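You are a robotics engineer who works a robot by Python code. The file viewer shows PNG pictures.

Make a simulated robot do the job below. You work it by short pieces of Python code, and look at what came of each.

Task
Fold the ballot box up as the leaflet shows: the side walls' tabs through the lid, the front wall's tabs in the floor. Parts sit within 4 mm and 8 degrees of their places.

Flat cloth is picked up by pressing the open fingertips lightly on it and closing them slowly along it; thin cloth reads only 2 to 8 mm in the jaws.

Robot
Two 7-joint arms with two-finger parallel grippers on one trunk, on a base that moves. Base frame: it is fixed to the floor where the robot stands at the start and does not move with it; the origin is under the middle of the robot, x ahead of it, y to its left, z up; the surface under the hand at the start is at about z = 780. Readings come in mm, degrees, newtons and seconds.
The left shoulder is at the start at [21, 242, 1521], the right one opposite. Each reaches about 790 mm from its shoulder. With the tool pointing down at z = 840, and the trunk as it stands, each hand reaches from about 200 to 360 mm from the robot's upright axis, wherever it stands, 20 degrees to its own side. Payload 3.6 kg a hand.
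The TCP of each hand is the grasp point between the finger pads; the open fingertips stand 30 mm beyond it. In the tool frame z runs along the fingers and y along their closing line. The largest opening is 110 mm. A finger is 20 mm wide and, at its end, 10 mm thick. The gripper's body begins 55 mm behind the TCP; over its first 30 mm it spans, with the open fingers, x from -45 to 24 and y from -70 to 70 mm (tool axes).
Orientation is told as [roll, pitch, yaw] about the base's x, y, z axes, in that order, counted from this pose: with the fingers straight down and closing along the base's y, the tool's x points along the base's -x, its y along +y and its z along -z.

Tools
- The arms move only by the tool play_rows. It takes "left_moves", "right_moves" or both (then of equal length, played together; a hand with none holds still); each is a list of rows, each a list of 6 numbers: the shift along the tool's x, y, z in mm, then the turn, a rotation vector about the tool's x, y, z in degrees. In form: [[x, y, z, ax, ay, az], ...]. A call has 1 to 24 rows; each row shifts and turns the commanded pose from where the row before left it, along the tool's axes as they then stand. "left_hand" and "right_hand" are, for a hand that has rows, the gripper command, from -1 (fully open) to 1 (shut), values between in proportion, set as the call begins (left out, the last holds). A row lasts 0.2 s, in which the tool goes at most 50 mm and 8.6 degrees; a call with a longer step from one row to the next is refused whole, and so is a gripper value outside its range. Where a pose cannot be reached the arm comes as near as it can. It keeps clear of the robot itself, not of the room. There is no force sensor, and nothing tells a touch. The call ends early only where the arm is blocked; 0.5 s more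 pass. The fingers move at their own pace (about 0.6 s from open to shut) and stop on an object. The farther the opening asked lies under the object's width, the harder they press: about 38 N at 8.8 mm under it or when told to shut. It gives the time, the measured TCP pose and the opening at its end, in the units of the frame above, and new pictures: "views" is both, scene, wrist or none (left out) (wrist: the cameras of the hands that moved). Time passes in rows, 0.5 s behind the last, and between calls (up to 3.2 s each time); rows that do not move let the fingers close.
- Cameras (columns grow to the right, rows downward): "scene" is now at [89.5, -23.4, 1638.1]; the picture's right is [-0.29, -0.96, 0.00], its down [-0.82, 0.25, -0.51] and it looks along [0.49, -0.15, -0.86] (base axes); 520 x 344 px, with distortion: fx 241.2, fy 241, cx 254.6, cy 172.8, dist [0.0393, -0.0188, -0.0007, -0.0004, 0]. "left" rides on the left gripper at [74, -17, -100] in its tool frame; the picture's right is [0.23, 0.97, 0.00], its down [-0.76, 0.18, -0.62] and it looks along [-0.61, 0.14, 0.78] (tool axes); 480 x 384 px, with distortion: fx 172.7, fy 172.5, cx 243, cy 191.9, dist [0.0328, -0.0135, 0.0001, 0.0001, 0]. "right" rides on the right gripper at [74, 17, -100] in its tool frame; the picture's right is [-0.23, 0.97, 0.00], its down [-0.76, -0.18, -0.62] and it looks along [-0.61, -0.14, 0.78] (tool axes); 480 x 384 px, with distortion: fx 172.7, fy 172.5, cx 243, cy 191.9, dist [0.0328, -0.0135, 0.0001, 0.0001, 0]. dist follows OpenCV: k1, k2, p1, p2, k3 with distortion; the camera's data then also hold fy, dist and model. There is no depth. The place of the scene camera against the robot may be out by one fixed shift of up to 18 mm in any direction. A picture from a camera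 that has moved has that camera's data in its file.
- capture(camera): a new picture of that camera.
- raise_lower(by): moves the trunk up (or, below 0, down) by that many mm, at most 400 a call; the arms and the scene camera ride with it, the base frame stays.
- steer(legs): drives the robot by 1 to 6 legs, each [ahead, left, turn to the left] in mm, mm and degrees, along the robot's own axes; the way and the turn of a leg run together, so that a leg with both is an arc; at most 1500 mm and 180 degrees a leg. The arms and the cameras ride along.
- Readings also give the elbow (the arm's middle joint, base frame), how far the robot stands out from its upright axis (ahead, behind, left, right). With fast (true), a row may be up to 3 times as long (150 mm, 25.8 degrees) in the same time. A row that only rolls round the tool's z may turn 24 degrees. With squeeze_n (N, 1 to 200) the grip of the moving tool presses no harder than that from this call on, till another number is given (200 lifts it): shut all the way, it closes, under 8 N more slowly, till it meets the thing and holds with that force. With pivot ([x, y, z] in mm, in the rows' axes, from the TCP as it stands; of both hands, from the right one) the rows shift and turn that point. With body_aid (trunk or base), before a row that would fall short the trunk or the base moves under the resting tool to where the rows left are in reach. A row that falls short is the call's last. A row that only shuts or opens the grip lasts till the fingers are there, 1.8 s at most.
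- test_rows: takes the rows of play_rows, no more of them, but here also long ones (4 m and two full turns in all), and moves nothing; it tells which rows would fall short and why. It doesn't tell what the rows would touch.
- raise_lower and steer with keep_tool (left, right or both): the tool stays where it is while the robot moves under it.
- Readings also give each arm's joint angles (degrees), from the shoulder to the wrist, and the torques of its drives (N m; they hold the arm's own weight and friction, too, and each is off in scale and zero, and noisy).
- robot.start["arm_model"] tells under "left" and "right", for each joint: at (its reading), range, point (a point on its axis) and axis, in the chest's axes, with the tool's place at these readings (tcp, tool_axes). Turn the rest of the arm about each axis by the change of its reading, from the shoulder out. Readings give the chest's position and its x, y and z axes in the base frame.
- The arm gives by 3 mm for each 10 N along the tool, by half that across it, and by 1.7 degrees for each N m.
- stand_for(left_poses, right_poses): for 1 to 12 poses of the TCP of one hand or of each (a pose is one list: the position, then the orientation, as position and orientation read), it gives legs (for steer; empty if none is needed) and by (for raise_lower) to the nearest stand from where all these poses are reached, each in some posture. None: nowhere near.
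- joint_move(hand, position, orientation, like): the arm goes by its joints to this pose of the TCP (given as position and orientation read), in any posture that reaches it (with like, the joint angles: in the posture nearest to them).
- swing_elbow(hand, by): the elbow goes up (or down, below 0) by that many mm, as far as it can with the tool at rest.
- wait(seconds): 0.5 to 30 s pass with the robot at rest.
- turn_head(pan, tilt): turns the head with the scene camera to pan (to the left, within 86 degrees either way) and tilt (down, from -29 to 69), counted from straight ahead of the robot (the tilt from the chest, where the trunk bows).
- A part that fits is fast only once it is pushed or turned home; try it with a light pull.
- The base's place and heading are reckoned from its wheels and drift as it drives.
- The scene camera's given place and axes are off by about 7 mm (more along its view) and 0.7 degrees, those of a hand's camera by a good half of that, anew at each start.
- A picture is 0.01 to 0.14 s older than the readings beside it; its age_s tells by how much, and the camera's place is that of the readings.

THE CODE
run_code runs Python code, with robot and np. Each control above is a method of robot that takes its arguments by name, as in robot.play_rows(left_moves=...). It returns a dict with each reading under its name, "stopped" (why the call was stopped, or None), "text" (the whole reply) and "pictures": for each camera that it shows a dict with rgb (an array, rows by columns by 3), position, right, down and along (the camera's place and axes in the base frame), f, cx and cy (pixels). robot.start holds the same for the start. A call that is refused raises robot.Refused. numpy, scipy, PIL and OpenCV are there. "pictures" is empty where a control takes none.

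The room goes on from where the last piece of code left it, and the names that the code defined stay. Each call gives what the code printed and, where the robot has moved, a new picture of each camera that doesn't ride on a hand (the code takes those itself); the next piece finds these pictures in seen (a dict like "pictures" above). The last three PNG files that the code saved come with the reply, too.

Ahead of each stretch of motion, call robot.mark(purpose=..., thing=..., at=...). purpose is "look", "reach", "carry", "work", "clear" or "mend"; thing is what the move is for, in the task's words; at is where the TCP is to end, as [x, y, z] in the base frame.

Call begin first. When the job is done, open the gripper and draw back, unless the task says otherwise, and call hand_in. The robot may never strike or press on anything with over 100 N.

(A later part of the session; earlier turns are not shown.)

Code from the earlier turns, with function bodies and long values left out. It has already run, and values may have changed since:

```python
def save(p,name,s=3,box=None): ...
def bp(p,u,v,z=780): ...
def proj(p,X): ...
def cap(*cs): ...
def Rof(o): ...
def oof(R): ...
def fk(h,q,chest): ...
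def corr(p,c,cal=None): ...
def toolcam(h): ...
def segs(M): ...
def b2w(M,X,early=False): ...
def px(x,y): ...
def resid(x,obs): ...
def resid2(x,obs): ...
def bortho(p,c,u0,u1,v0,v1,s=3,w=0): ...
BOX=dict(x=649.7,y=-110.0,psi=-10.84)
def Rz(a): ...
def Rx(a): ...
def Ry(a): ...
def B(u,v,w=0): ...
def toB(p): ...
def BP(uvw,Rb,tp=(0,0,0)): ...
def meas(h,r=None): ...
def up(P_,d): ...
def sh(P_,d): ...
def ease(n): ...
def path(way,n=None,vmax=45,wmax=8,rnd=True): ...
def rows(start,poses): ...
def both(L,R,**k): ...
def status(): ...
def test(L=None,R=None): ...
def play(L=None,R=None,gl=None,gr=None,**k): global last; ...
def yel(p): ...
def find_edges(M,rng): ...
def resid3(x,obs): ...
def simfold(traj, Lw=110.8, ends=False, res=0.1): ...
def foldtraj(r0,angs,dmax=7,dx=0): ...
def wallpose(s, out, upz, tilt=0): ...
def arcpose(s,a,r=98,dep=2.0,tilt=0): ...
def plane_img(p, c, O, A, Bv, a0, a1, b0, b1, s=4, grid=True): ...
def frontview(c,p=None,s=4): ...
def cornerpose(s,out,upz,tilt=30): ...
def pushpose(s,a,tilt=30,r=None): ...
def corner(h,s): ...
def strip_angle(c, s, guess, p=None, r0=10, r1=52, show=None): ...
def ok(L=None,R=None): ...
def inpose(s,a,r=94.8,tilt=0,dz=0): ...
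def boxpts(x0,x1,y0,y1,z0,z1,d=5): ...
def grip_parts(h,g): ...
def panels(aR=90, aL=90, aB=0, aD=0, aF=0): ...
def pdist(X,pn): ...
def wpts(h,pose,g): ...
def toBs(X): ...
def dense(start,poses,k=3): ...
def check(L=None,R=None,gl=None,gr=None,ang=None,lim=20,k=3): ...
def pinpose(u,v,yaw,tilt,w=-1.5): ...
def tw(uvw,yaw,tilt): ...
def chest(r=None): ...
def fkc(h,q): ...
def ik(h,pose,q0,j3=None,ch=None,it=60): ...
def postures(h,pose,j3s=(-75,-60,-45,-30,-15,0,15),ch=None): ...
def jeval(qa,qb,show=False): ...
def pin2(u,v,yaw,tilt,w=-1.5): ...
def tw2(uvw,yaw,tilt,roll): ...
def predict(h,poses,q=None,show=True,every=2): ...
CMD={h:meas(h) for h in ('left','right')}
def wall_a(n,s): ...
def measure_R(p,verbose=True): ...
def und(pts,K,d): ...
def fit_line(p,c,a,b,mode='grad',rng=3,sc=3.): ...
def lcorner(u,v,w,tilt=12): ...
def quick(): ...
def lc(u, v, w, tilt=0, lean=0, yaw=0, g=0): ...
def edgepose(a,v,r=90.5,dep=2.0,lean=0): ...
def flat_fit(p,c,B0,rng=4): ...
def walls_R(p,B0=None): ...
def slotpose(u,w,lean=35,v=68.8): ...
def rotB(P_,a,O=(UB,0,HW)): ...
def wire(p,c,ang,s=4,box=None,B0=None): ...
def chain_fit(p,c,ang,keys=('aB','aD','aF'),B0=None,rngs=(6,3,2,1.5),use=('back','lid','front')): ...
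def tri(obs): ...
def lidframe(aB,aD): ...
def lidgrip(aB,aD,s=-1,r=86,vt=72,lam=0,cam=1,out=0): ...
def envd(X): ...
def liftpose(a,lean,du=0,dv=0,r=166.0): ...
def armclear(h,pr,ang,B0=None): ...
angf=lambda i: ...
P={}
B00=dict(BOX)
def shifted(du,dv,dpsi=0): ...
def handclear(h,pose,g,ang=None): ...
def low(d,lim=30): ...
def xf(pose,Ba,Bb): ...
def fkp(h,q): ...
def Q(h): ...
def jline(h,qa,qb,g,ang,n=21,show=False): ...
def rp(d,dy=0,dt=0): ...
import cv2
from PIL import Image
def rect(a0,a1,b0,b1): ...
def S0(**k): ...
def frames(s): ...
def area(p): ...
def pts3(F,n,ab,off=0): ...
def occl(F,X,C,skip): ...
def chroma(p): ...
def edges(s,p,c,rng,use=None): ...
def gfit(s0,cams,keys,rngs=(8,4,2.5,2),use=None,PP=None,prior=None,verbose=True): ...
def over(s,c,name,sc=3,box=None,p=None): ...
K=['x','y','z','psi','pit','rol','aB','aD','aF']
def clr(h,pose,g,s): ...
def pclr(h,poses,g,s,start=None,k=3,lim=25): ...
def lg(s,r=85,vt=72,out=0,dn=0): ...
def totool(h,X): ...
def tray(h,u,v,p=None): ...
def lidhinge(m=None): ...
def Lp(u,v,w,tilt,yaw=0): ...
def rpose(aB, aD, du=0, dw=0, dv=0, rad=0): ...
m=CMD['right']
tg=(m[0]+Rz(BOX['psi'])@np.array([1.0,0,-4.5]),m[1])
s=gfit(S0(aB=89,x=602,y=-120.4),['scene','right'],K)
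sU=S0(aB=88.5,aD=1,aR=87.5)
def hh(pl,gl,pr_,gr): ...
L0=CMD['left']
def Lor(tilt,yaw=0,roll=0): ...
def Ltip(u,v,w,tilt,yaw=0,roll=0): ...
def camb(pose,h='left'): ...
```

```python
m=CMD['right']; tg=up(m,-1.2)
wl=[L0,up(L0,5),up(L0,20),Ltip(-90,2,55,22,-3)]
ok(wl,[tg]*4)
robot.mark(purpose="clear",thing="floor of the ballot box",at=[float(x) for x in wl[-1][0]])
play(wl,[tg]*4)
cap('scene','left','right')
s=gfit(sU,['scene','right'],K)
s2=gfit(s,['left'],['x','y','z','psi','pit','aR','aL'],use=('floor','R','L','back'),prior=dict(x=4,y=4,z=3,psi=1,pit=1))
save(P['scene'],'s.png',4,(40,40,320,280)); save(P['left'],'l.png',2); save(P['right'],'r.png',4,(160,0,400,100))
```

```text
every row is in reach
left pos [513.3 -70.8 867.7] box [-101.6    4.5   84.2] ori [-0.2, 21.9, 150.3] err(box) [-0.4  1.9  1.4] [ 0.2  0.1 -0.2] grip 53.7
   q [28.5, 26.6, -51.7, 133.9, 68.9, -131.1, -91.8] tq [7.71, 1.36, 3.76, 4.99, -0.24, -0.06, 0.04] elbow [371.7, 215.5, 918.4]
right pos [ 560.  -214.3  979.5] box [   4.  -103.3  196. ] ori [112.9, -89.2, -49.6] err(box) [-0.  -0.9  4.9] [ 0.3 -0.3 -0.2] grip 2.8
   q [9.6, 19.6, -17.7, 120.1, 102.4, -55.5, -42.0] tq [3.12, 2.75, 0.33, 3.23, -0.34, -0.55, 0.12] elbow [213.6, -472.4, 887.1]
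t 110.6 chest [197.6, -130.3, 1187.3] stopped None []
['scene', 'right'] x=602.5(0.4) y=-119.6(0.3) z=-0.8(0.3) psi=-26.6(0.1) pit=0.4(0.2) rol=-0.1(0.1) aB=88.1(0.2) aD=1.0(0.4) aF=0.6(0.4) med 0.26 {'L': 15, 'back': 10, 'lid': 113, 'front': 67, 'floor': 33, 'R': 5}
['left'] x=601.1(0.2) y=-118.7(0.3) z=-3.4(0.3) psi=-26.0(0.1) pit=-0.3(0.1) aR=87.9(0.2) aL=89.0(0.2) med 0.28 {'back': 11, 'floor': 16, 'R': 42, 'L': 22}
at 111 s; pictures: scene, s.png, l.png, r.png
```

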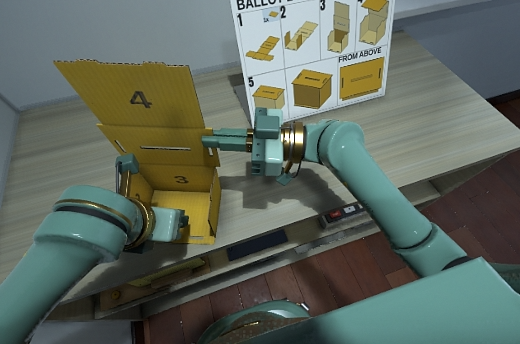

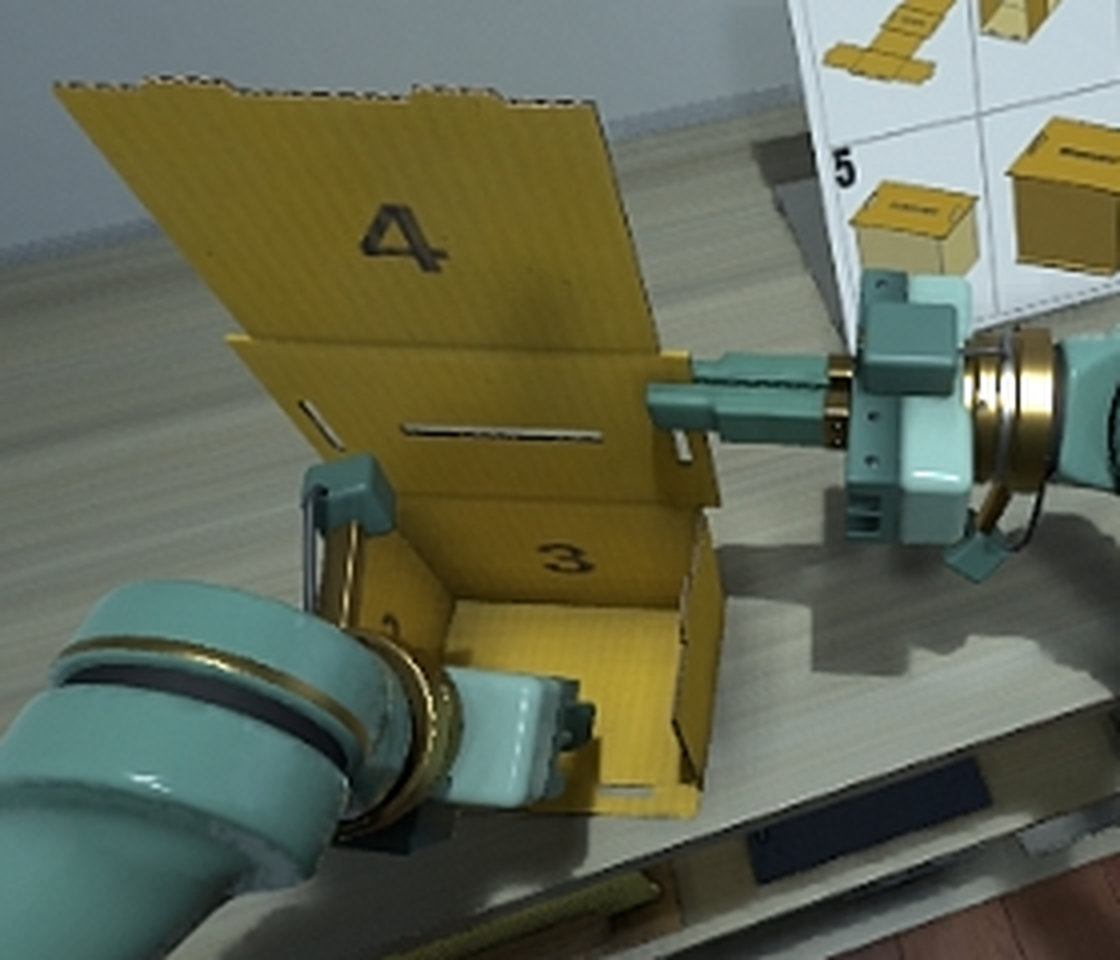

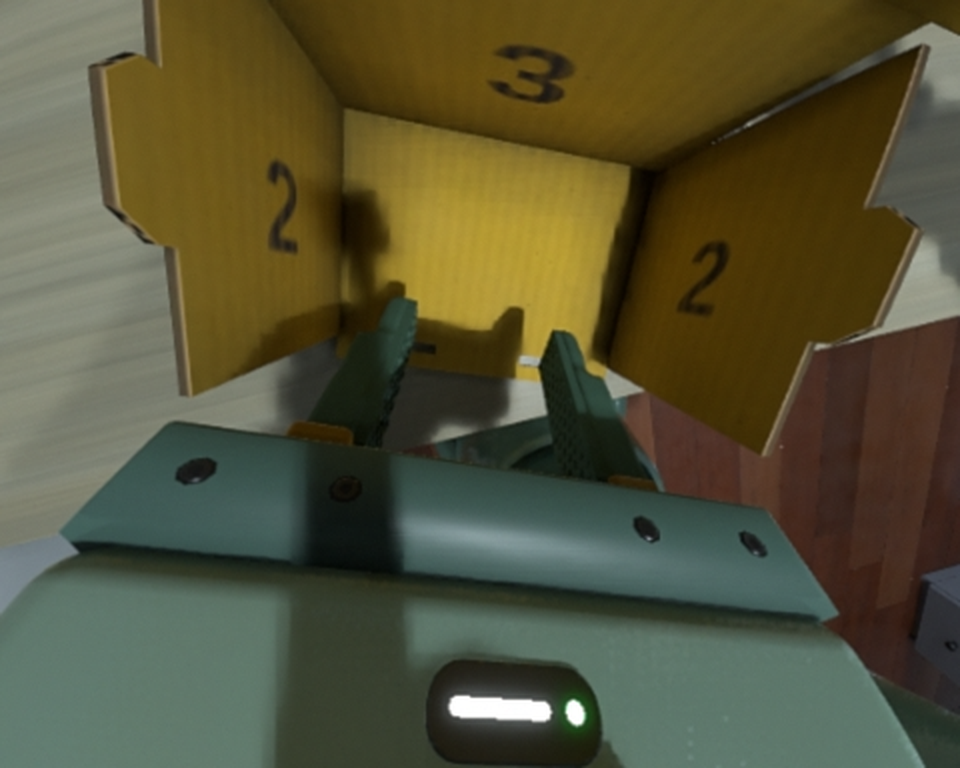

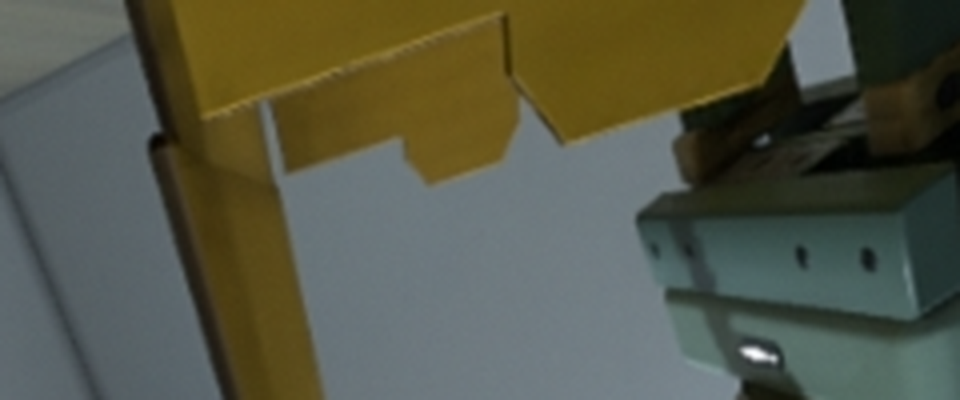

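```python
tl,yw=26,-27
L0=CMD['left']
wp=[Ltip(-90,0,100,20,-6),Ltip(-92,-25,128,21,-12),Ltip(-96,-75,130,24,-21),Ltip(-95,-110,126,tl,yw),Ltip(-93,-111,102,tl,yw)]
way=path([L0]+wp,vmax=36)
pr=predict('left',way,show=False)
print(len(way),len(pr),'elbow',max(int(x[2][1]) for x in pr),np.round(pr[-1][0]),'max j4,j6',round(max(x[0][3] for x in pr)),round(min(x[0][5] for x in pr)),'cam',np.round(camb(way[-1])),'hands',round(hh(way[-1],0,CMD['right'],3)))
print(pclr('left',way[:2],54,sU),pclr('left',way[2:],0,sU,start=way[1])); test(way)
for v in (-111,-106,-103,-100,-97): print(v,low(clr('left',Ltip(-93,v,102,tl,yw),0,sU),15))
```

```text
7 7 elbow 207 [  30.    9.  -56.  134.   76. -144. -100.] max j4,j6 139 -152 cam [ -77. -100.  251.] hands 47
{} {'fing/R': (5.4, 5.0), 'tips/R': (7.6, 3.7)}
every row is in reach
-111 {'fing/R': 5, 'tips/R': 9}
-106 {'fing/R': 3, 'tips/R': 4}
-103 {'tips/R': 1, 'fing/R': 3}
-100 {'tips/R': -1, 'fing/R': 3}
-97 {'tips/R': -1, 'fing/R': 3}
at 111 s; pictures: scene
```

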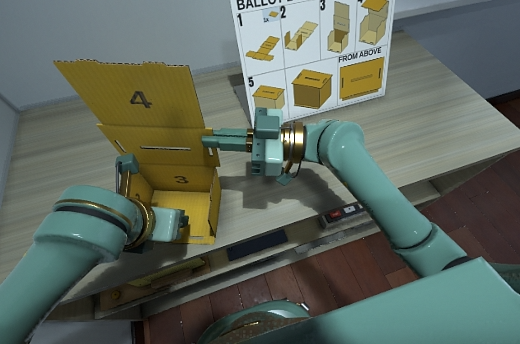

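```python
wp[-1]=Ltip(-93,-110,102.5,tl,yw)
way=path([L0]+wp,vmax=32); ok(way)
robot.mark(purpose="reach",thing="right side wall",at=[float(x) for x in way[-1][0]])
play(way,gl=0,squeeze_n=15)
cap('scene','left','right')
s2=gfit(s,['left'],['x','y','z','psi','pit','rol','aR','aL','aB'],prior=dict(x=4,y=4,z=3,psi=1,pit=1,rol=1))
save(P['scene'],'s.png',4,(40,40,320,280)); save(P['left'],'l.png',2); over(s2,'left','r.png',2)
```

```text
every row is in reach
left pos [ 462.3 -166.9  913.4] box [-104.5 -104.3  129.9] ori [0.0, 25.8, 126.6] err(box) [ 0.2 -0.2  0.4] [ 0.1  0.2 -0. ] grip 15.9
   q [43.1, 16.2, -66.9, 134.7, 77.7, -132.7, -93.2] tq [7.9, -1.09, 4.06, 4.18, -0.34, 0.05, 0.0] elbow [434.6, 152.1, 936.1]
right pos [ 560.  -214.2  979.4] box [   4.  -103.2  195.9] ori [120.4, -89.1, -56.8] err(box) [-0.1 -0.8  4.8] [ 0.5 -0.2  0.1] grip 2.8
   q [9.5, 19.5, -17.7, 120.2, 102.4, -55.4, -42.0] tq [3.06, 2.14, 0.54, 3.08, -0.32, -0.57, 0.05] elbow [214.4, -473.0, 889.3]
t 112.6 chest [198.9, -130.7, 1186.2] stopped None []
['left'] x=602.6(0.2) y=-117.9(0.3) z=-0.2(1.7) psi=-26.5(0.2) pit=0.3(0.4) rol=0.1(0.1) aR=87.5(30.0) aL=86.9(0.8) aB=87.0(0.4) med 0.09 {'back': 8, 'lid': 4, 'floor': 31, 'L': 11}
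at 113 s; pictures: scene, s.png, l.png, r.png
```

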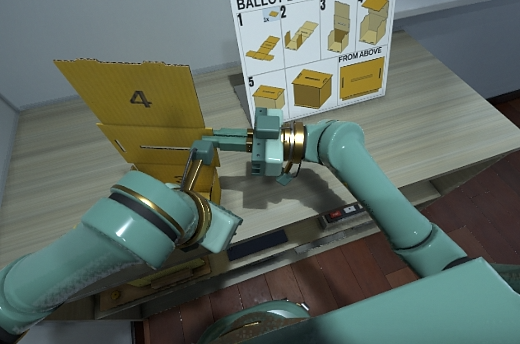

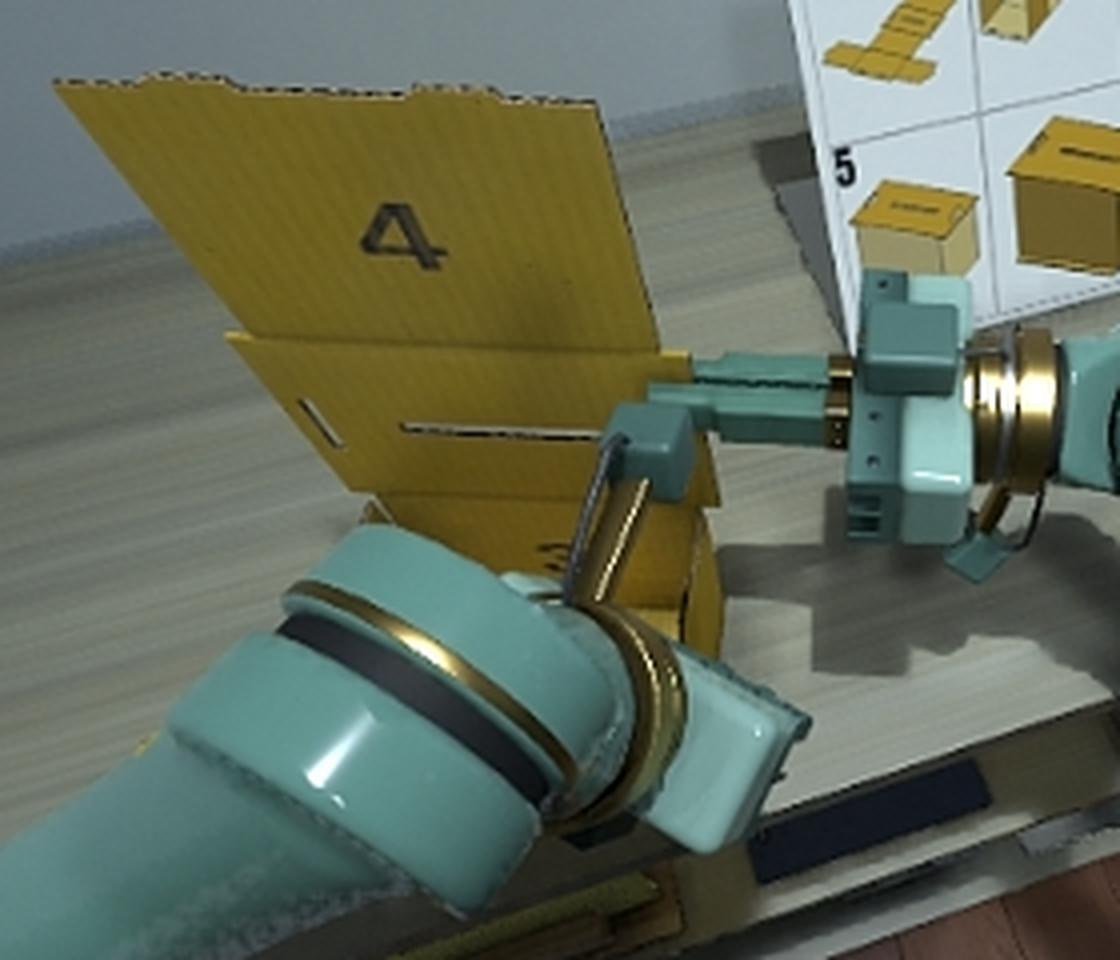

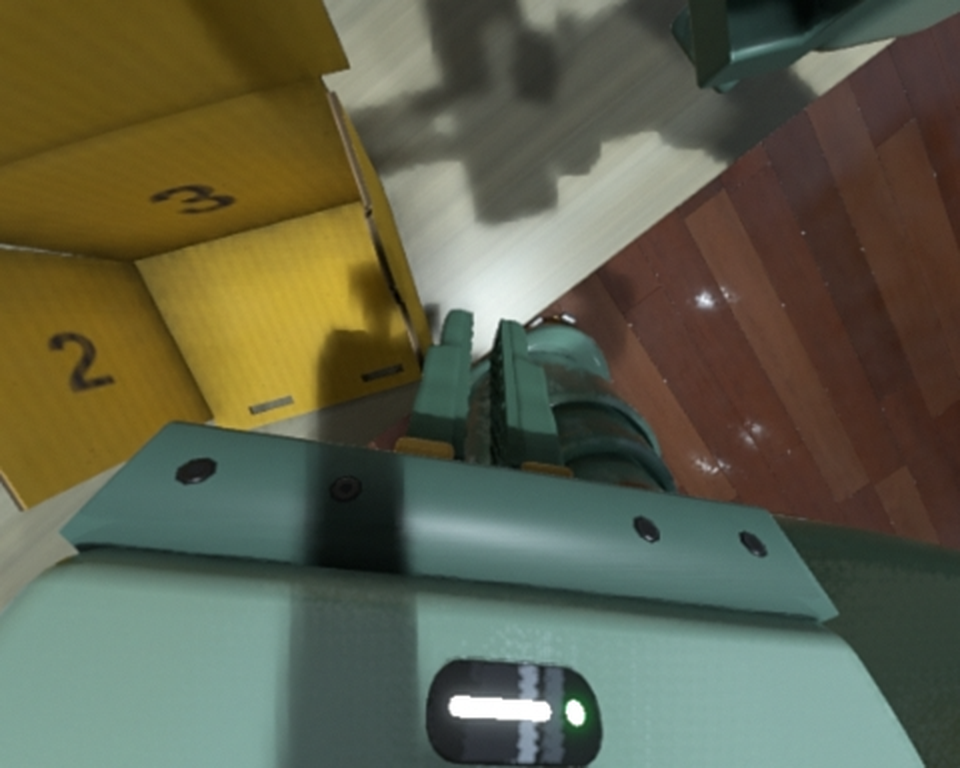

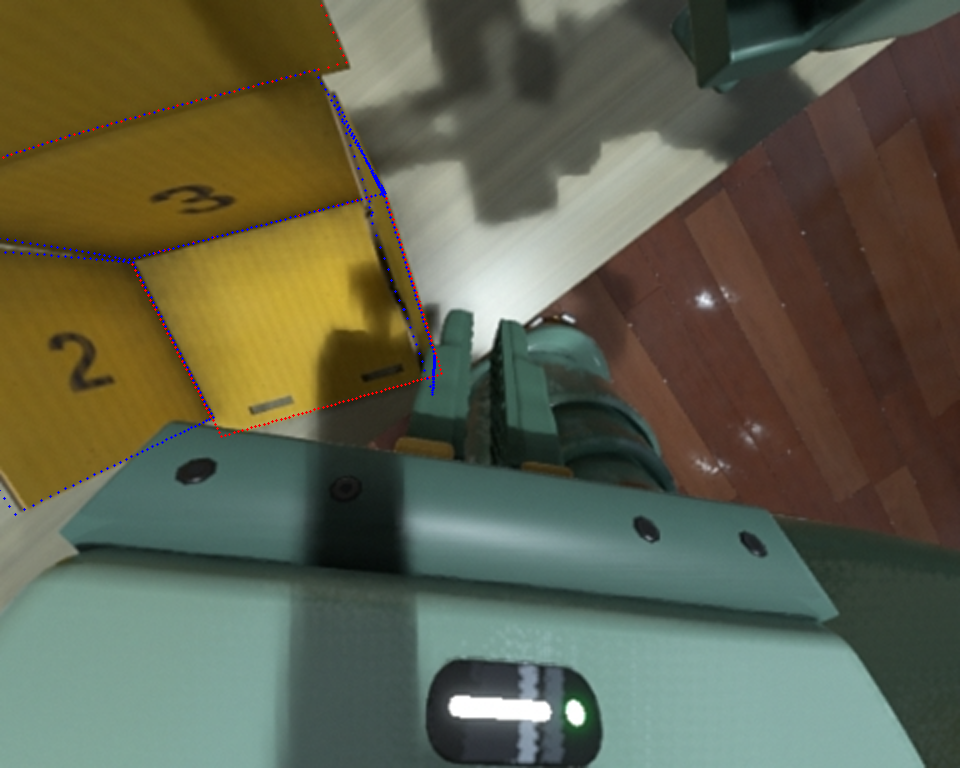

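```python
cap('left')
def rectify(p,c,s,w,u0,u1,v0,v1,sc=10):
    # view from above in the floor frame of state s: u up, v to the left
    pc=corr(p,c); o,a,b=frames(s)['floor']; n=np.cross(a,b)
    U,V=np.meshgrid(np.arange(u1,u0,-1/sc),np.arange(v1,v0,-1/sc),indexing='ij')
    X=o+U.reshape(-1,1)*a+V.reshape(-1,1)*b+(w+1.5)*n
    x=proj(pc,X).reshape(*U.shape,2).astype(np.float32)
    return cv2.remap(p['rgb'],x[...,0],x[...,1],cv2.INTER_CUBIC)
def ticks(im,v0,v1,sc,vs):
    im=im.copy()
    for v in vs:
        x=int(round((v1-v)*sc))
        for y in range(0,im.shape[0],40): im[y:y+8,x]=(255,0,0)
    return im
sL=dict(s2)
ims=[ticks(rectify(P['left'],'left',sL,w,-112,16,-100,-70,8),-100,-70,8,[-78.5,-81.5,-92]) for w in (109.3,122.1,-1.5)]
Image.fromarray(np.hstack(ims)).save('l.png')
save(P['left'],'r.png',6,(140,10,280,200))
print(np.round(toB(corr(P['left'],'left')['position']),1))
```

```text
[ -74.2 -101.7  247.9]
at 113 s; pictures: l.png, r.png
```

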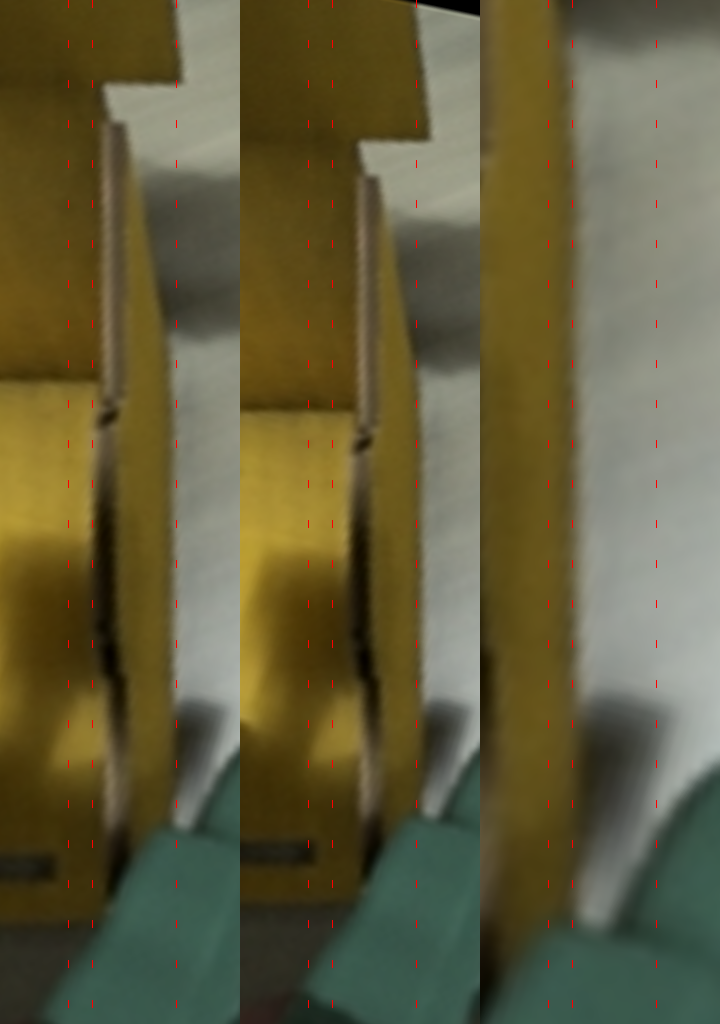

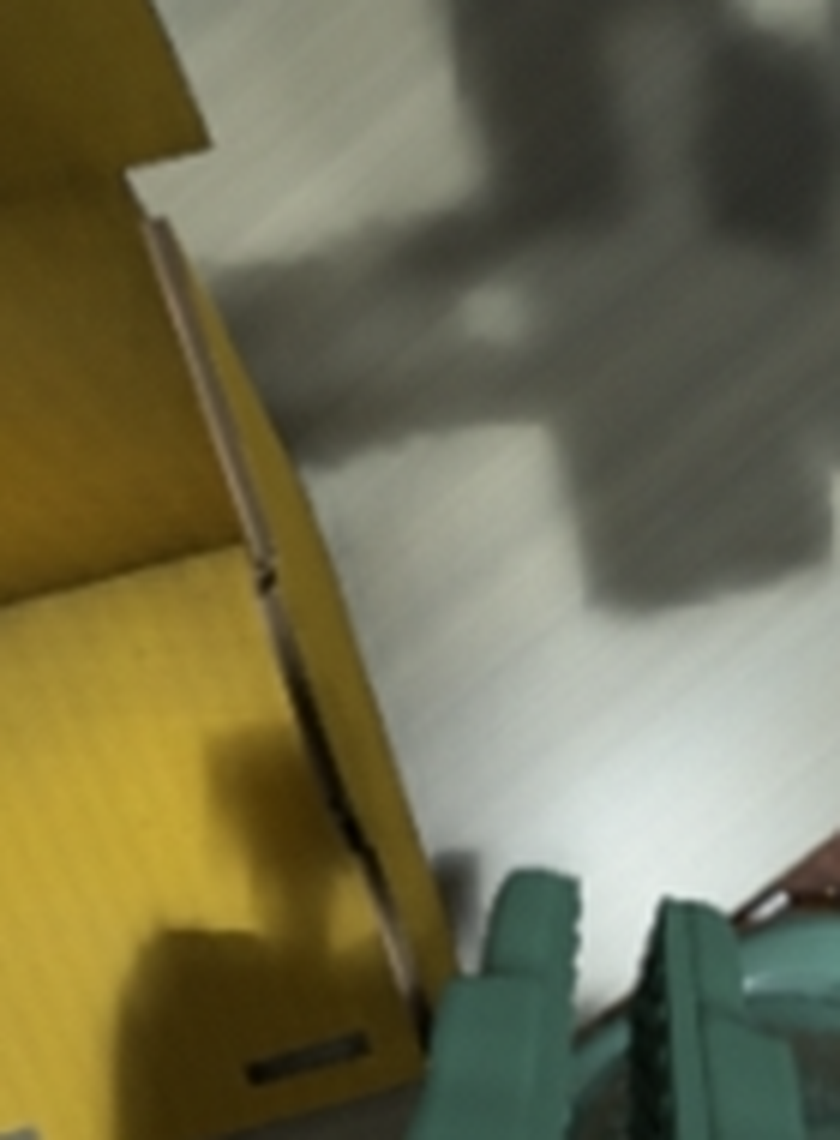

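```python
r=robot.capture(camera='left'); print({k:r[k] for k in r if 'grip' in k}, r.get('t'), r['text'][:300])
for nm in ['P24','P25','P26','P27','P28']:
    x=globals()[nm]; 
    print(nm, list(x.keys())[:4], np.round(x['position']) if 'position' in x else {k:np.round(v['position']).tolist() for k,v in x.items()})
```

```text
{} None taken
P24 ['scene', 'left', 'right'] {'scene': [298.0, -165.0, 1302.0], 'left': [725.0, 37.0, 954.0], 'right': [508.0, -122.0, 924.0]}
P25 ['scene', 'left', 'right'] {'scene': [298.0, -165.0, 1302.0], 'left': [829.0, -62.0, 940.0], 'right': [508.0, -122.0, 924.0]}
P26 ['scene', 'left', 'right'] {'scene': [298.0, -165.0, 1302.0], 'left': [738.0, -42.0, 992.0], 'right': [509.0, -122.0, 924.0]}
P27 ['scene', 'left', 'right'] {'scene': [298.0, -165.0, 1302.0], 'left': [739.0, -43.0, 992.0], 'right': [508.0, -122.0, 924.0]}
P28 ['scene', 'left', 'right'] {'scene': [298.0, -165.0, 1302.0], 'left': [827.0, -62.0, 941.0], 'right': [508.0, -122.0, 924.0]}
at 113 s; pictures: none, as the robot has not moved
```

```python
sF=dict(S0(),**{k:float(v) for k,v in B00.items()})
out=[]
for nm in ['P25','P28','P26']:
    p=globals()[nm]['left']
    im=rectify(p,'left',sF,0,100,235,-105,105,5); out.append(im[::1])
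    f=im.astype(float); ye=(f[...,0]+f[...,1])/2-f[...,2]
    def prof(u0,u1): return ye[int((235-u1)*5):int((235-u0)*5)].mean(0)
    for (u0,u1) in [(178,185),(195,205),(100,108),(228,235)]:
        pr_=prof(u0,u1); th=np.percentile(pr_,70)*.5; sgn=pr_>th; i=np.nonzero(sgn[1:]!=sgn[:-1])[0]
        print(nm,(u0,u1),np.round(105-(i+(th-pr_[i])/(pr_[i+1]-pr_[i]))/5,1))
Image.fromarray(np.vstack(out[:2])).save('l.png')
```

```text
P25 (178, 185) [ 94.   85.5  79.   43.2  17.  -76.6 -81.8 -91.8]
P25 (195, 205) [ 94.2 -91.6]
P25 (100, 108) [ 99.4 -21.9 -30.5 -80.3 -85.  -85.  -85.2]
P25 (228, 235) [ 84.1 -80.4]
P28 (178, 185) [ 93.2  84.5  78.1  40.9  17.4 -78.6 -83.7 -93.7]
P28 (195, 205) [ 93.3 -93.2]
P28 (100, 108) [102.9 100.6 -23.1 -30.2 -81.5 -84.6]
P28 (228, 235) [ 83.3 -81.7]
P26 (178, 185) [ 98.3  84.7  75.4  33.9 -28.8]
P26 (195, 205) [100.1  82.7  77.   24.7 -10.5]
P26 (100, 108) []
P26 (228, 235) [100.5]
at 113 s; pictures: l.png
```

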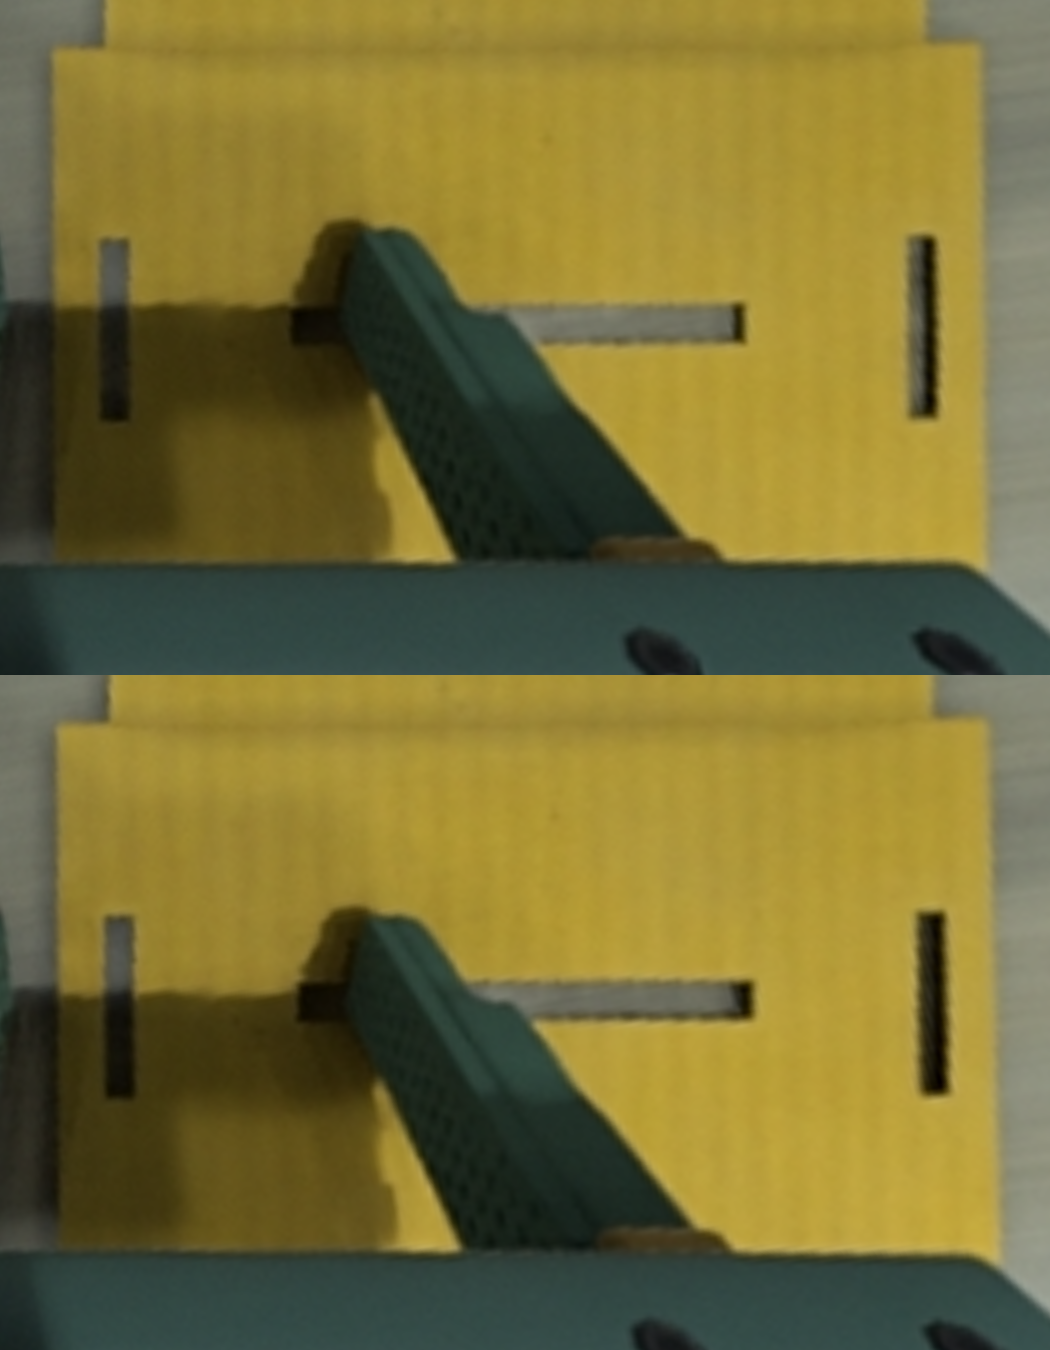

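```python
robot.mark(purpose="work",thing="right side wall",at=[float(x) for x in Ltip(-93,-100,102.5,tl,yw)[0]])
c0=CMD['left']
play([c0,c0,c0],gl=0,squeeze_n=200)
cap('left')
def showR(name='l.png'):
    global sL
    sL=gfit(sL,['left'],['x','y','psi'],use=('floor','back','lid'),rngs=(3,2,1.5),verbose=True)
    im=rectify(P['left'],'left',sL,109.3,-112,16,-104,-70,8)
    Image.fromarray(np.hstack([ticks(im,-104,-70,8,[-78.5,-81.5,-92]),cv2.resize(P['left']['rgb'][10:215,140:290],(750,1024),interpolation=cv2.INTER_CUBIC)])).save(name)
showR()
```

```text
left pos [ 462.2 -167.2  913.3] box [-104.5 -104.6  129.8] ori [-0.1, 25.8, 126.5] err(box) [ 0.2 -0.5  0.3] [ 0.2  0.1 -0.1] grip 0.1
   q [43.2, 16.1, -67.0, 134.6, 77.8, -132.8, -93.0] tq [8.32, -1.28, 4.08, 4.38, -0.33, 0.01, 0.0] elbow [432.4, 146.3, 938.4]
right pos [ 560.  -214.2  979.4] box [   4.  -103.2  195.9] ori [121.2, -89.1, -57.7] err(box) [-0.1 -0.8  4.8] [ 0.5 -0.2 -0. ] grip 2.8
   q [9.5, 19.5, -17.7, 120.2, 102.4, -55.4, -42.1] tq [3.18, 2.4, 0.75, 3.26, -0.37, -0.56, 0.05] elbow [214.4, -473.0, 889.3]
t 113.8 chest [198.8, -130.7, 1186.2] stopped None []
['left'] x=602.5(0.2) y=-117.8(0.1) psi=-26.6(0.1) med 0.07 {'back': 9, 'lid': 4, 'floor': 32}
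at 114 s; pictures: scene, l.png
```

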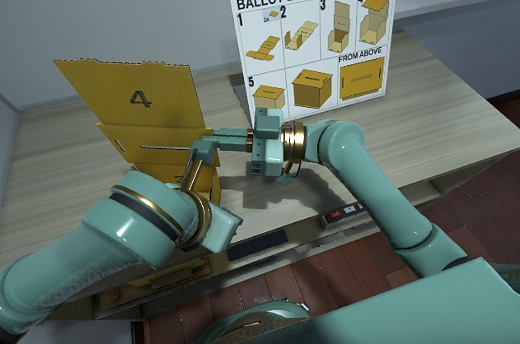

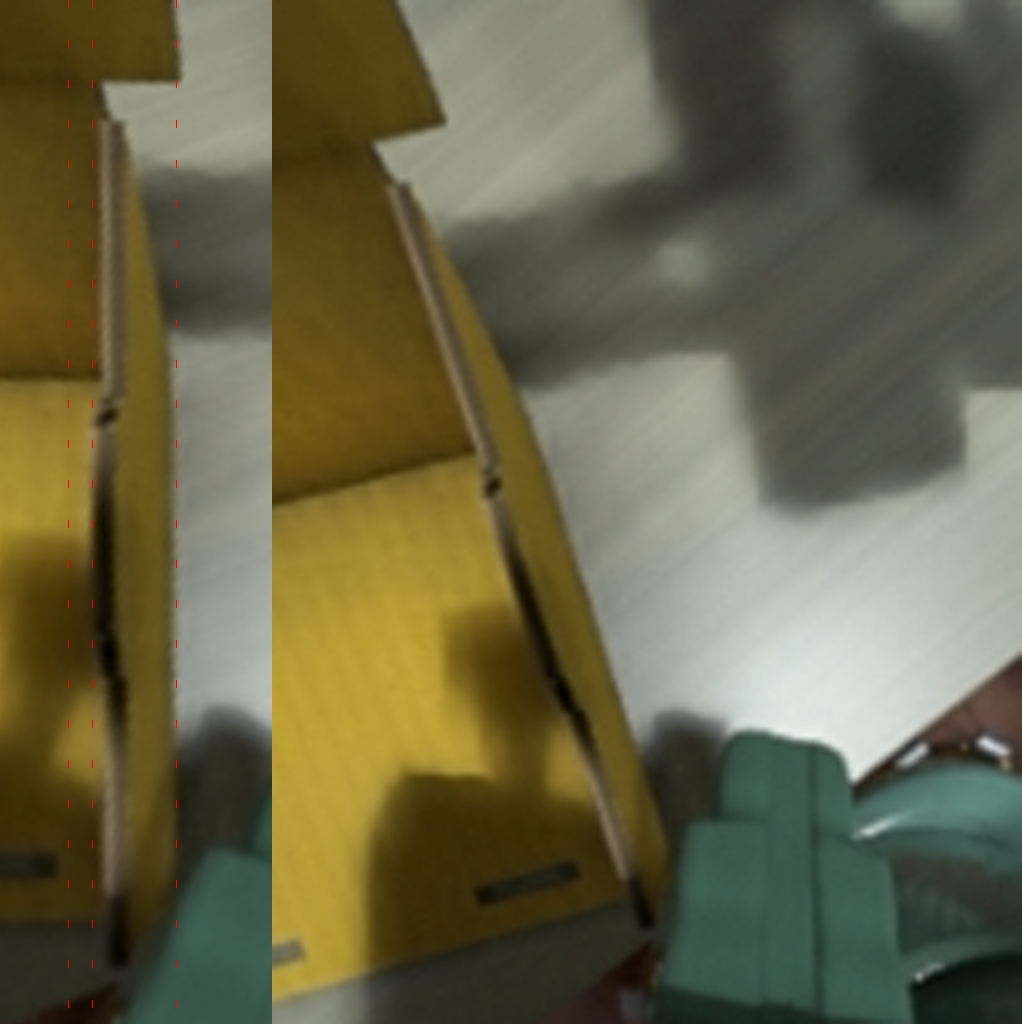

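```python
def nudge(h,du=0,dv=0,dw=0): 
    m=CMD[h]; return (m[0]+Rz(BOX['psi'])@np.array([du,dv,dw],float),m[1])
def wallR_meas(verbose=True):
    im=rectify(P['left'],'left',sL,109.3,-112,16,-104,-70,8).astype(float)
    ch=(im[...,0]-im[...,2])/(im.sum(2)+20); Bc=im[...,2]
    def row(u0,u1,A): return A[int((16-u1)*8):int((16-u0)*8)].mean(0)
    vv=-70-np.arange(im.shape[1])/8
    def fall(pr_):
        g=pr_[:-8]-pr_[8:]; j=np.argmax(g)+4; mid=(pr_[max(j-10,0)]+pr_[min(j+10,len(pr_)-1)])/2
        k=j-10+np.argmax(pr_[j-10:j+11]<mid); return vv[k]
    lid=fall(row(6.5,8,Bc)*-1); back=fall(row(3.5,5,Bc)*-1)
    pr_=row(-28,-18,Bc); pr_=pr_[:int((92-70)*8)]; j=np.argmax(pr_[:int((88-70)*8)]); w=np.clip(pr_[j-20:j+20]-(pr_[j]+pr_[j-20])/2,0,None); wall=(vv[j-20:j+20]*w).sum()/w.sum()
    print('lid edge %.1f back edge %.1f wall centre %.1f -> outside its place by %.1f (lid) / %.1f (back)'%(lid,back,wall,lid+12.1-wall,back+1.7-wall))
wallR_meas()
play([nudge('left',dv=6),nudge('left',dv=10.5)])
cap('left'); showR(); wallR_meas()
```

```text
lid edge -92.5 back edge -83.0 wall centre -83.4 -> outside its place by 3.0 (lid) / 2.1 (back)
left pos [ 466.3 -158.1  911.6] box [-104.9  -94.6  128.1] ori [-0.1, 25.8, 126.5] err(box) [-0.2 -1.1 -1.4] [ 0.2  0.1 -0.1] grip 0.1
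   q [43.1, 18.2, -65.9, 135.5, 78.0, -131.4, -94.7] tq [8.26, -0.13, 4.03, 4.66, -0.36, 0.05, -0.03] elbow [433.4, 159.9, 940.1]
right pos [ 560.  -214.2  979.4] box [   4.  -103.2  195.9] ori [121.8, -89.1, -58.4] err(box) [-0.1 -0.8  4.8] [ 0.5 -0.2 -0.1] grip 2.8
   q [9.5, 19.5, -17.7, 120.2, 102.4, -55.4, -42.1] tq [3.12, 2.18, 0.88, 3.04, -0.37, -0.61, 0.05] elbow [214.4, -473.0, 889.3]
t 114.7 chest [198.9, -130.8, 1186.2] stopped None []
['left'] x=600.9(0.2) y=-117.5(0.2) psi=-26.4(0.1) med 0.13 {'back': 10, 'lid': 4, 'floor': 15}
lid edge -92.5 back edge -82.4 wall centre -83.4 -> outside its place by 3.0 (lid) / 2.7 (back)
at 115 s; pictures: scene, l.png
```

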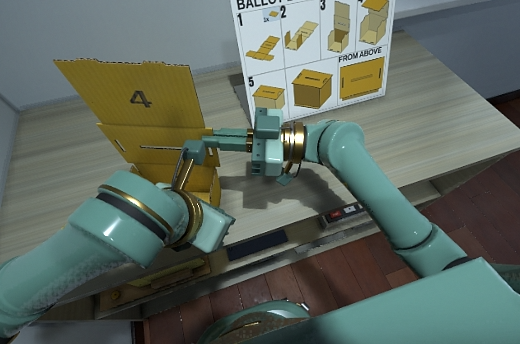

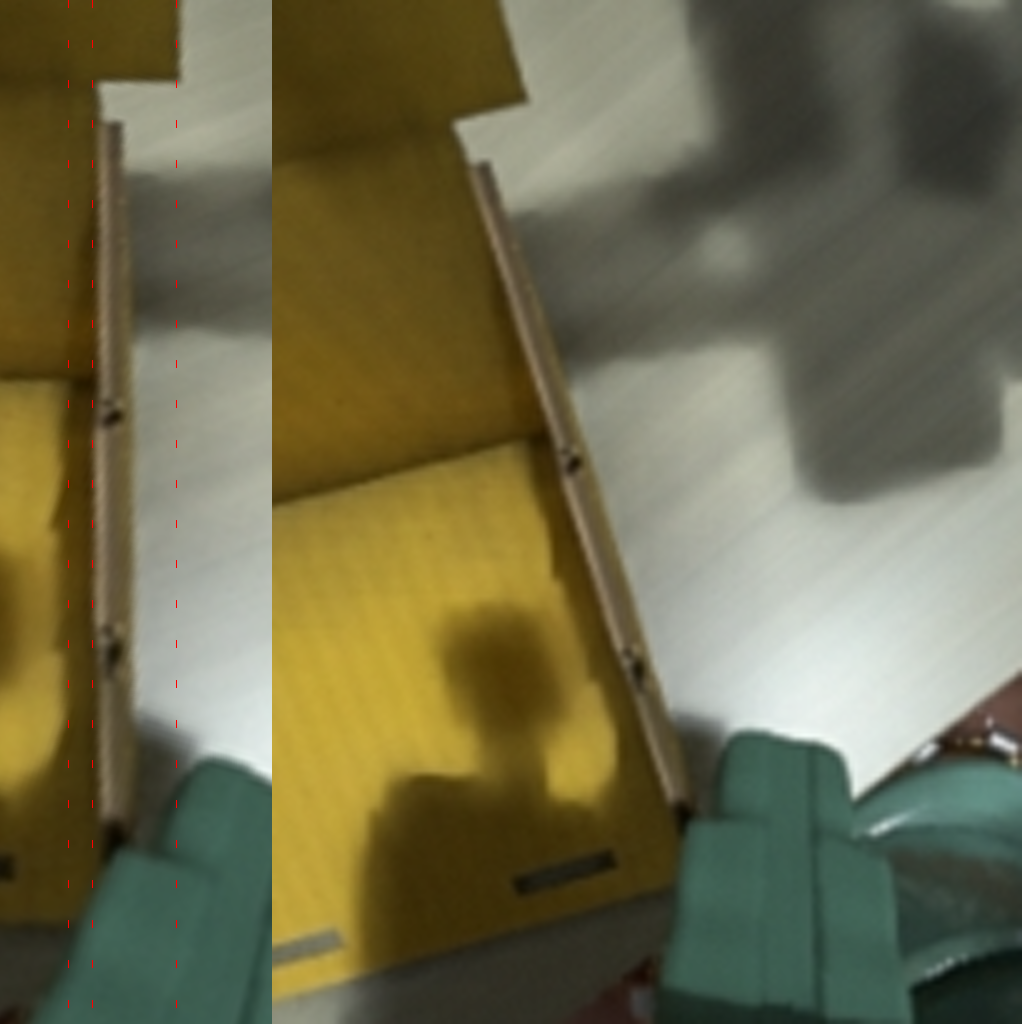

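```python
play([nudge('left',dv=3,dw=0.8)])
cap('left'); showR(); wallR_meas()
```

```text
left pos [ 469.  -154.7  913.3] box [-104.   -90.4  129.8] ori [-0.1, 25.8, 126.3] err(box) [ 0.7  0.2 -0.5] [ 0.2  0.1 -0.3] grip 0.1
   q [43.2, 18.7, -65.5, 135.8, 78.3, -131.2, -95.0] tq [8.25, -0.05, 4.47, 4.13, -0.36, 0.02, -0.01] elbow [434.9, 165.7, 940.0]
right pos [ 560.  -214.   979.4] box [   3.9 -103.   195.9] ori [120.1, -89.1, -56.4] err(box) [-0.2 -0.6  4.8] [ 0.5 -0.2  0.2] grip 2.8
   q [9.5, 19.5, -17.7, 120.2, 102.4, -55.4, -42.0] tq [3.61, 2.85, 0.64, 3.17, -0.38, -0.56, 0.05] elbow [214.4, -473.0, 889.3]
t 115.1 chest [198.9, -130.6, 1186.2] stopped None []
['left'] x=602.5(0.2) y=-118.5(0.2) psi=-26.2(0.1) med 0.18 {'back': 4, 'lid': 4, 'floor': 17}
lid edge -92.5 back edge -82.1 wall centre -80.6 -> outside its place by 0.2 (lid) / 0.1 (back)
at 115 s; pictures: scene, l.png
```

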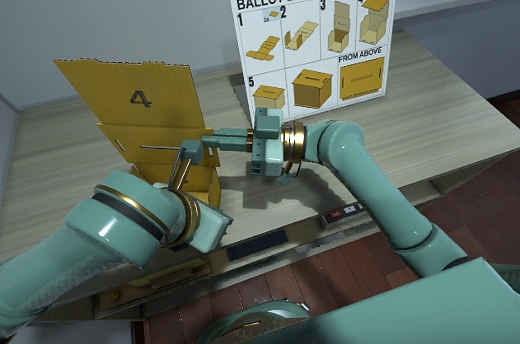

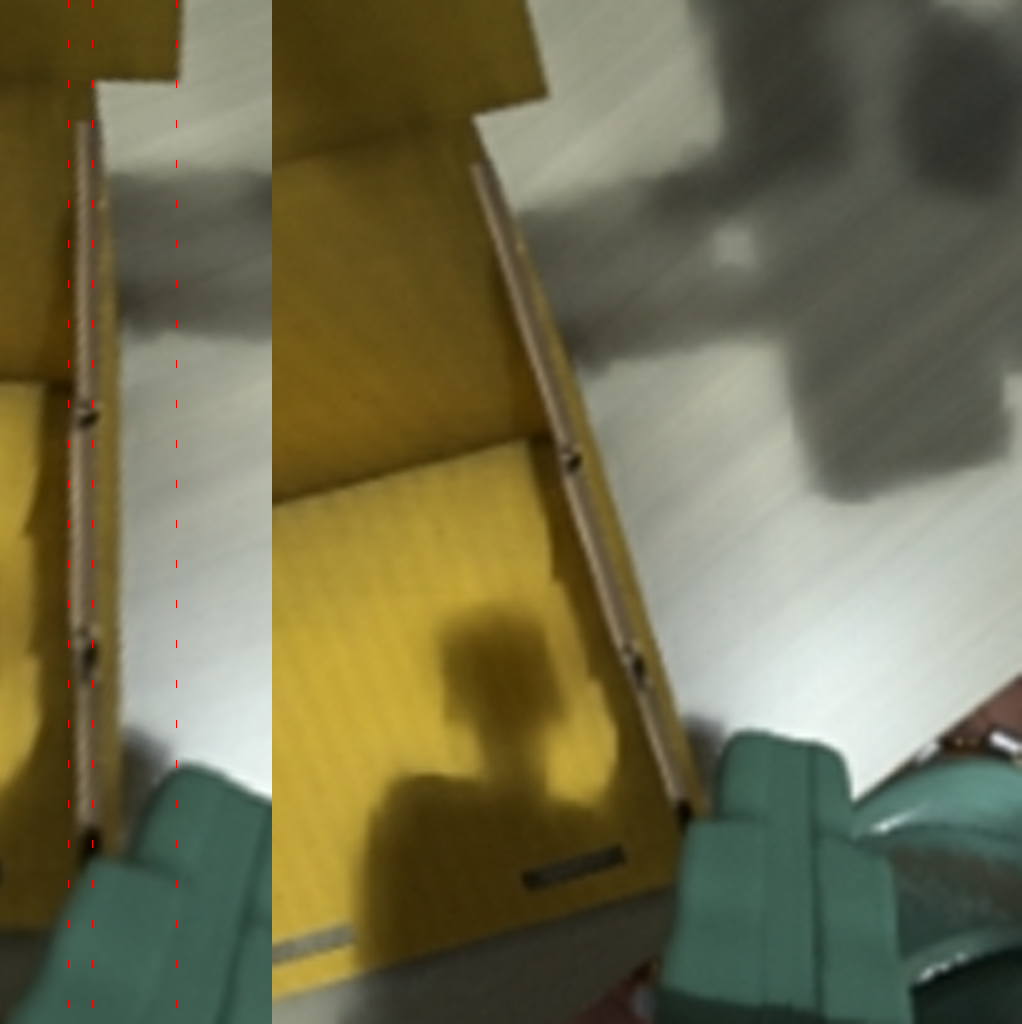

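```python
robot.mark(purpose="clear",thing="right side wall",at=[float(x) for x in nudge('left',dv=0,dw=27)[0]])
w_=[nudge('left',dv=-2.5,dw=3),nudge('left',dv=-2,dw=15),nudge('left',dv=4,dw=27)]
ok(w_); play(w_)
cap('left'); showR(); wallR_meas(); print(np.round(toB(corr(P['left'],'left')['position']),1))
```

```text
every row is in reach
left pos [ 470.9 -150.7  940.7] box [-104.   -85.9  157.2] ori [-0.1, 25.7, 126.5] err(box) [ 0.7  0.6 -0.1] [ 0.2  0.2 -0.1] grip 0.1
   q [48.3, 18.2, -64.4, 137.7, 87.9, -136.8, -87.6] tq [8.32, -0.8, 4.52, 3.39, -0.37, 0.06, -0.06] elbow [455.1, 159.3, 959.2]
right pos [ 560.  -214.1  979.4] box [   4.  -103.1  195.9] ori [122.0, -89.1, -58.5] err(box) [-0.1 -0.7  4.8] [ 0.5 -0.2 -0. ] grip 2.8
   q [9.5, 19.5, -17.7, 120.2, 102.4, -55.3, -42.0] tq [3.37, 2.69, 0.65, 3.16, -0.44, -0.58, 0.1] elbow [214.4, -473.0, 889.3]
t 116.8 chest [199.0, -130.7, 1185.9] stopped None []
['left'] x=601.9(0.2) y=-118.1(0.1) psi=-26.3(0.2) med 0.14 {'back': 9, 'lid': 14, 'floor': 18}
lid edge -92.6 back edge -82.0 wall centre -89.4 -> outside its place by 8.8 (lid) / 9.1 (back)
[-73.6 -83.7 277.5]
at 117 s; pictures: scene, l.png
```

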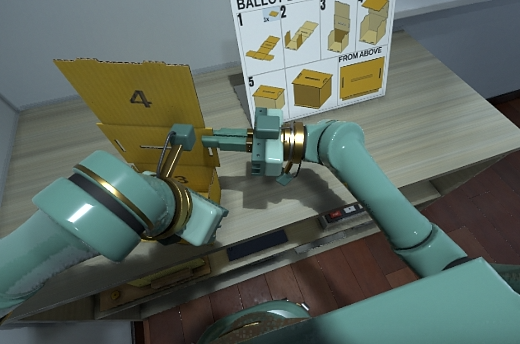

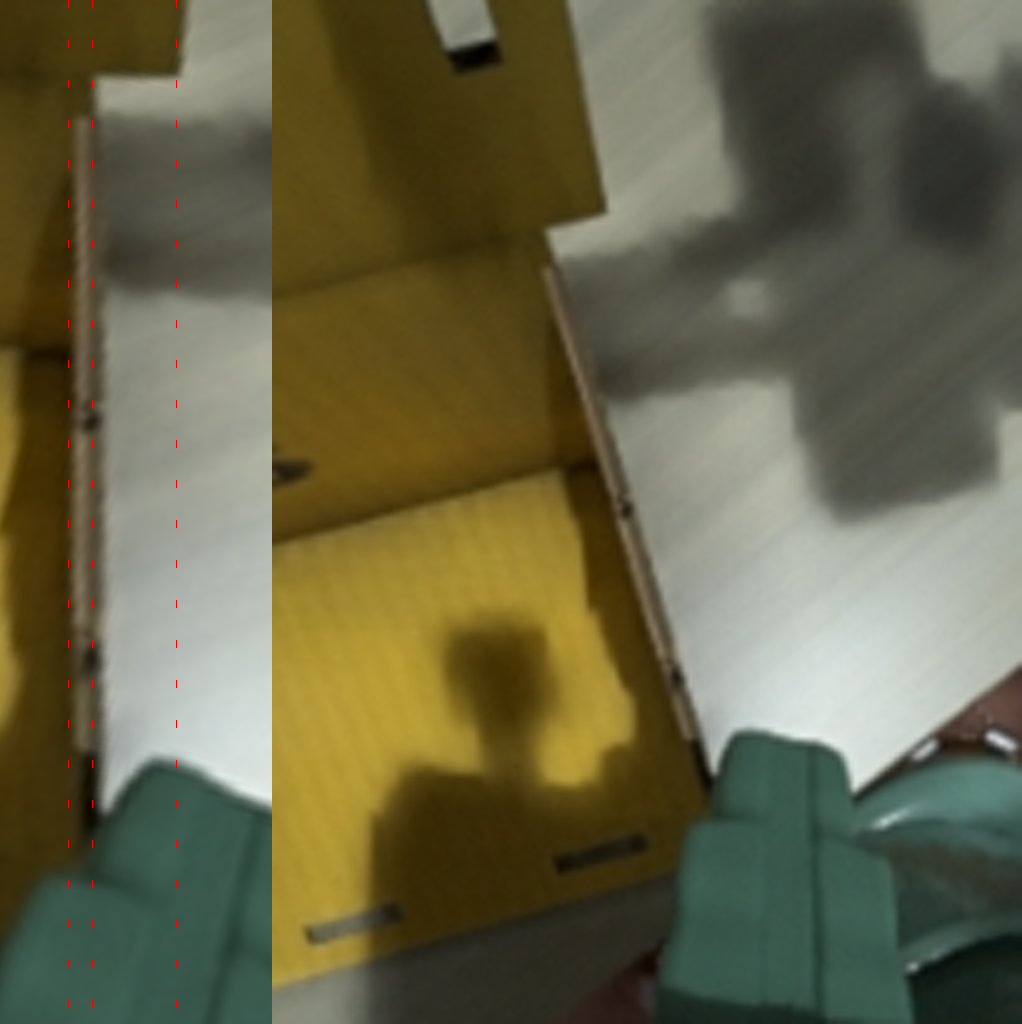

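```python
ims=[ticks(rectify(P['left'],'left',sL,w,u0,u0+40,-100,-66,14),-100,-66,14,[-78,-81,-84]) for w,u0 in ((148,-18),(109.3,-28),(122.1,-72))]
Image.fromarray(np.hstack(ims)).save('l.png')
```

```text
at 117 s; pictures: l.png
```

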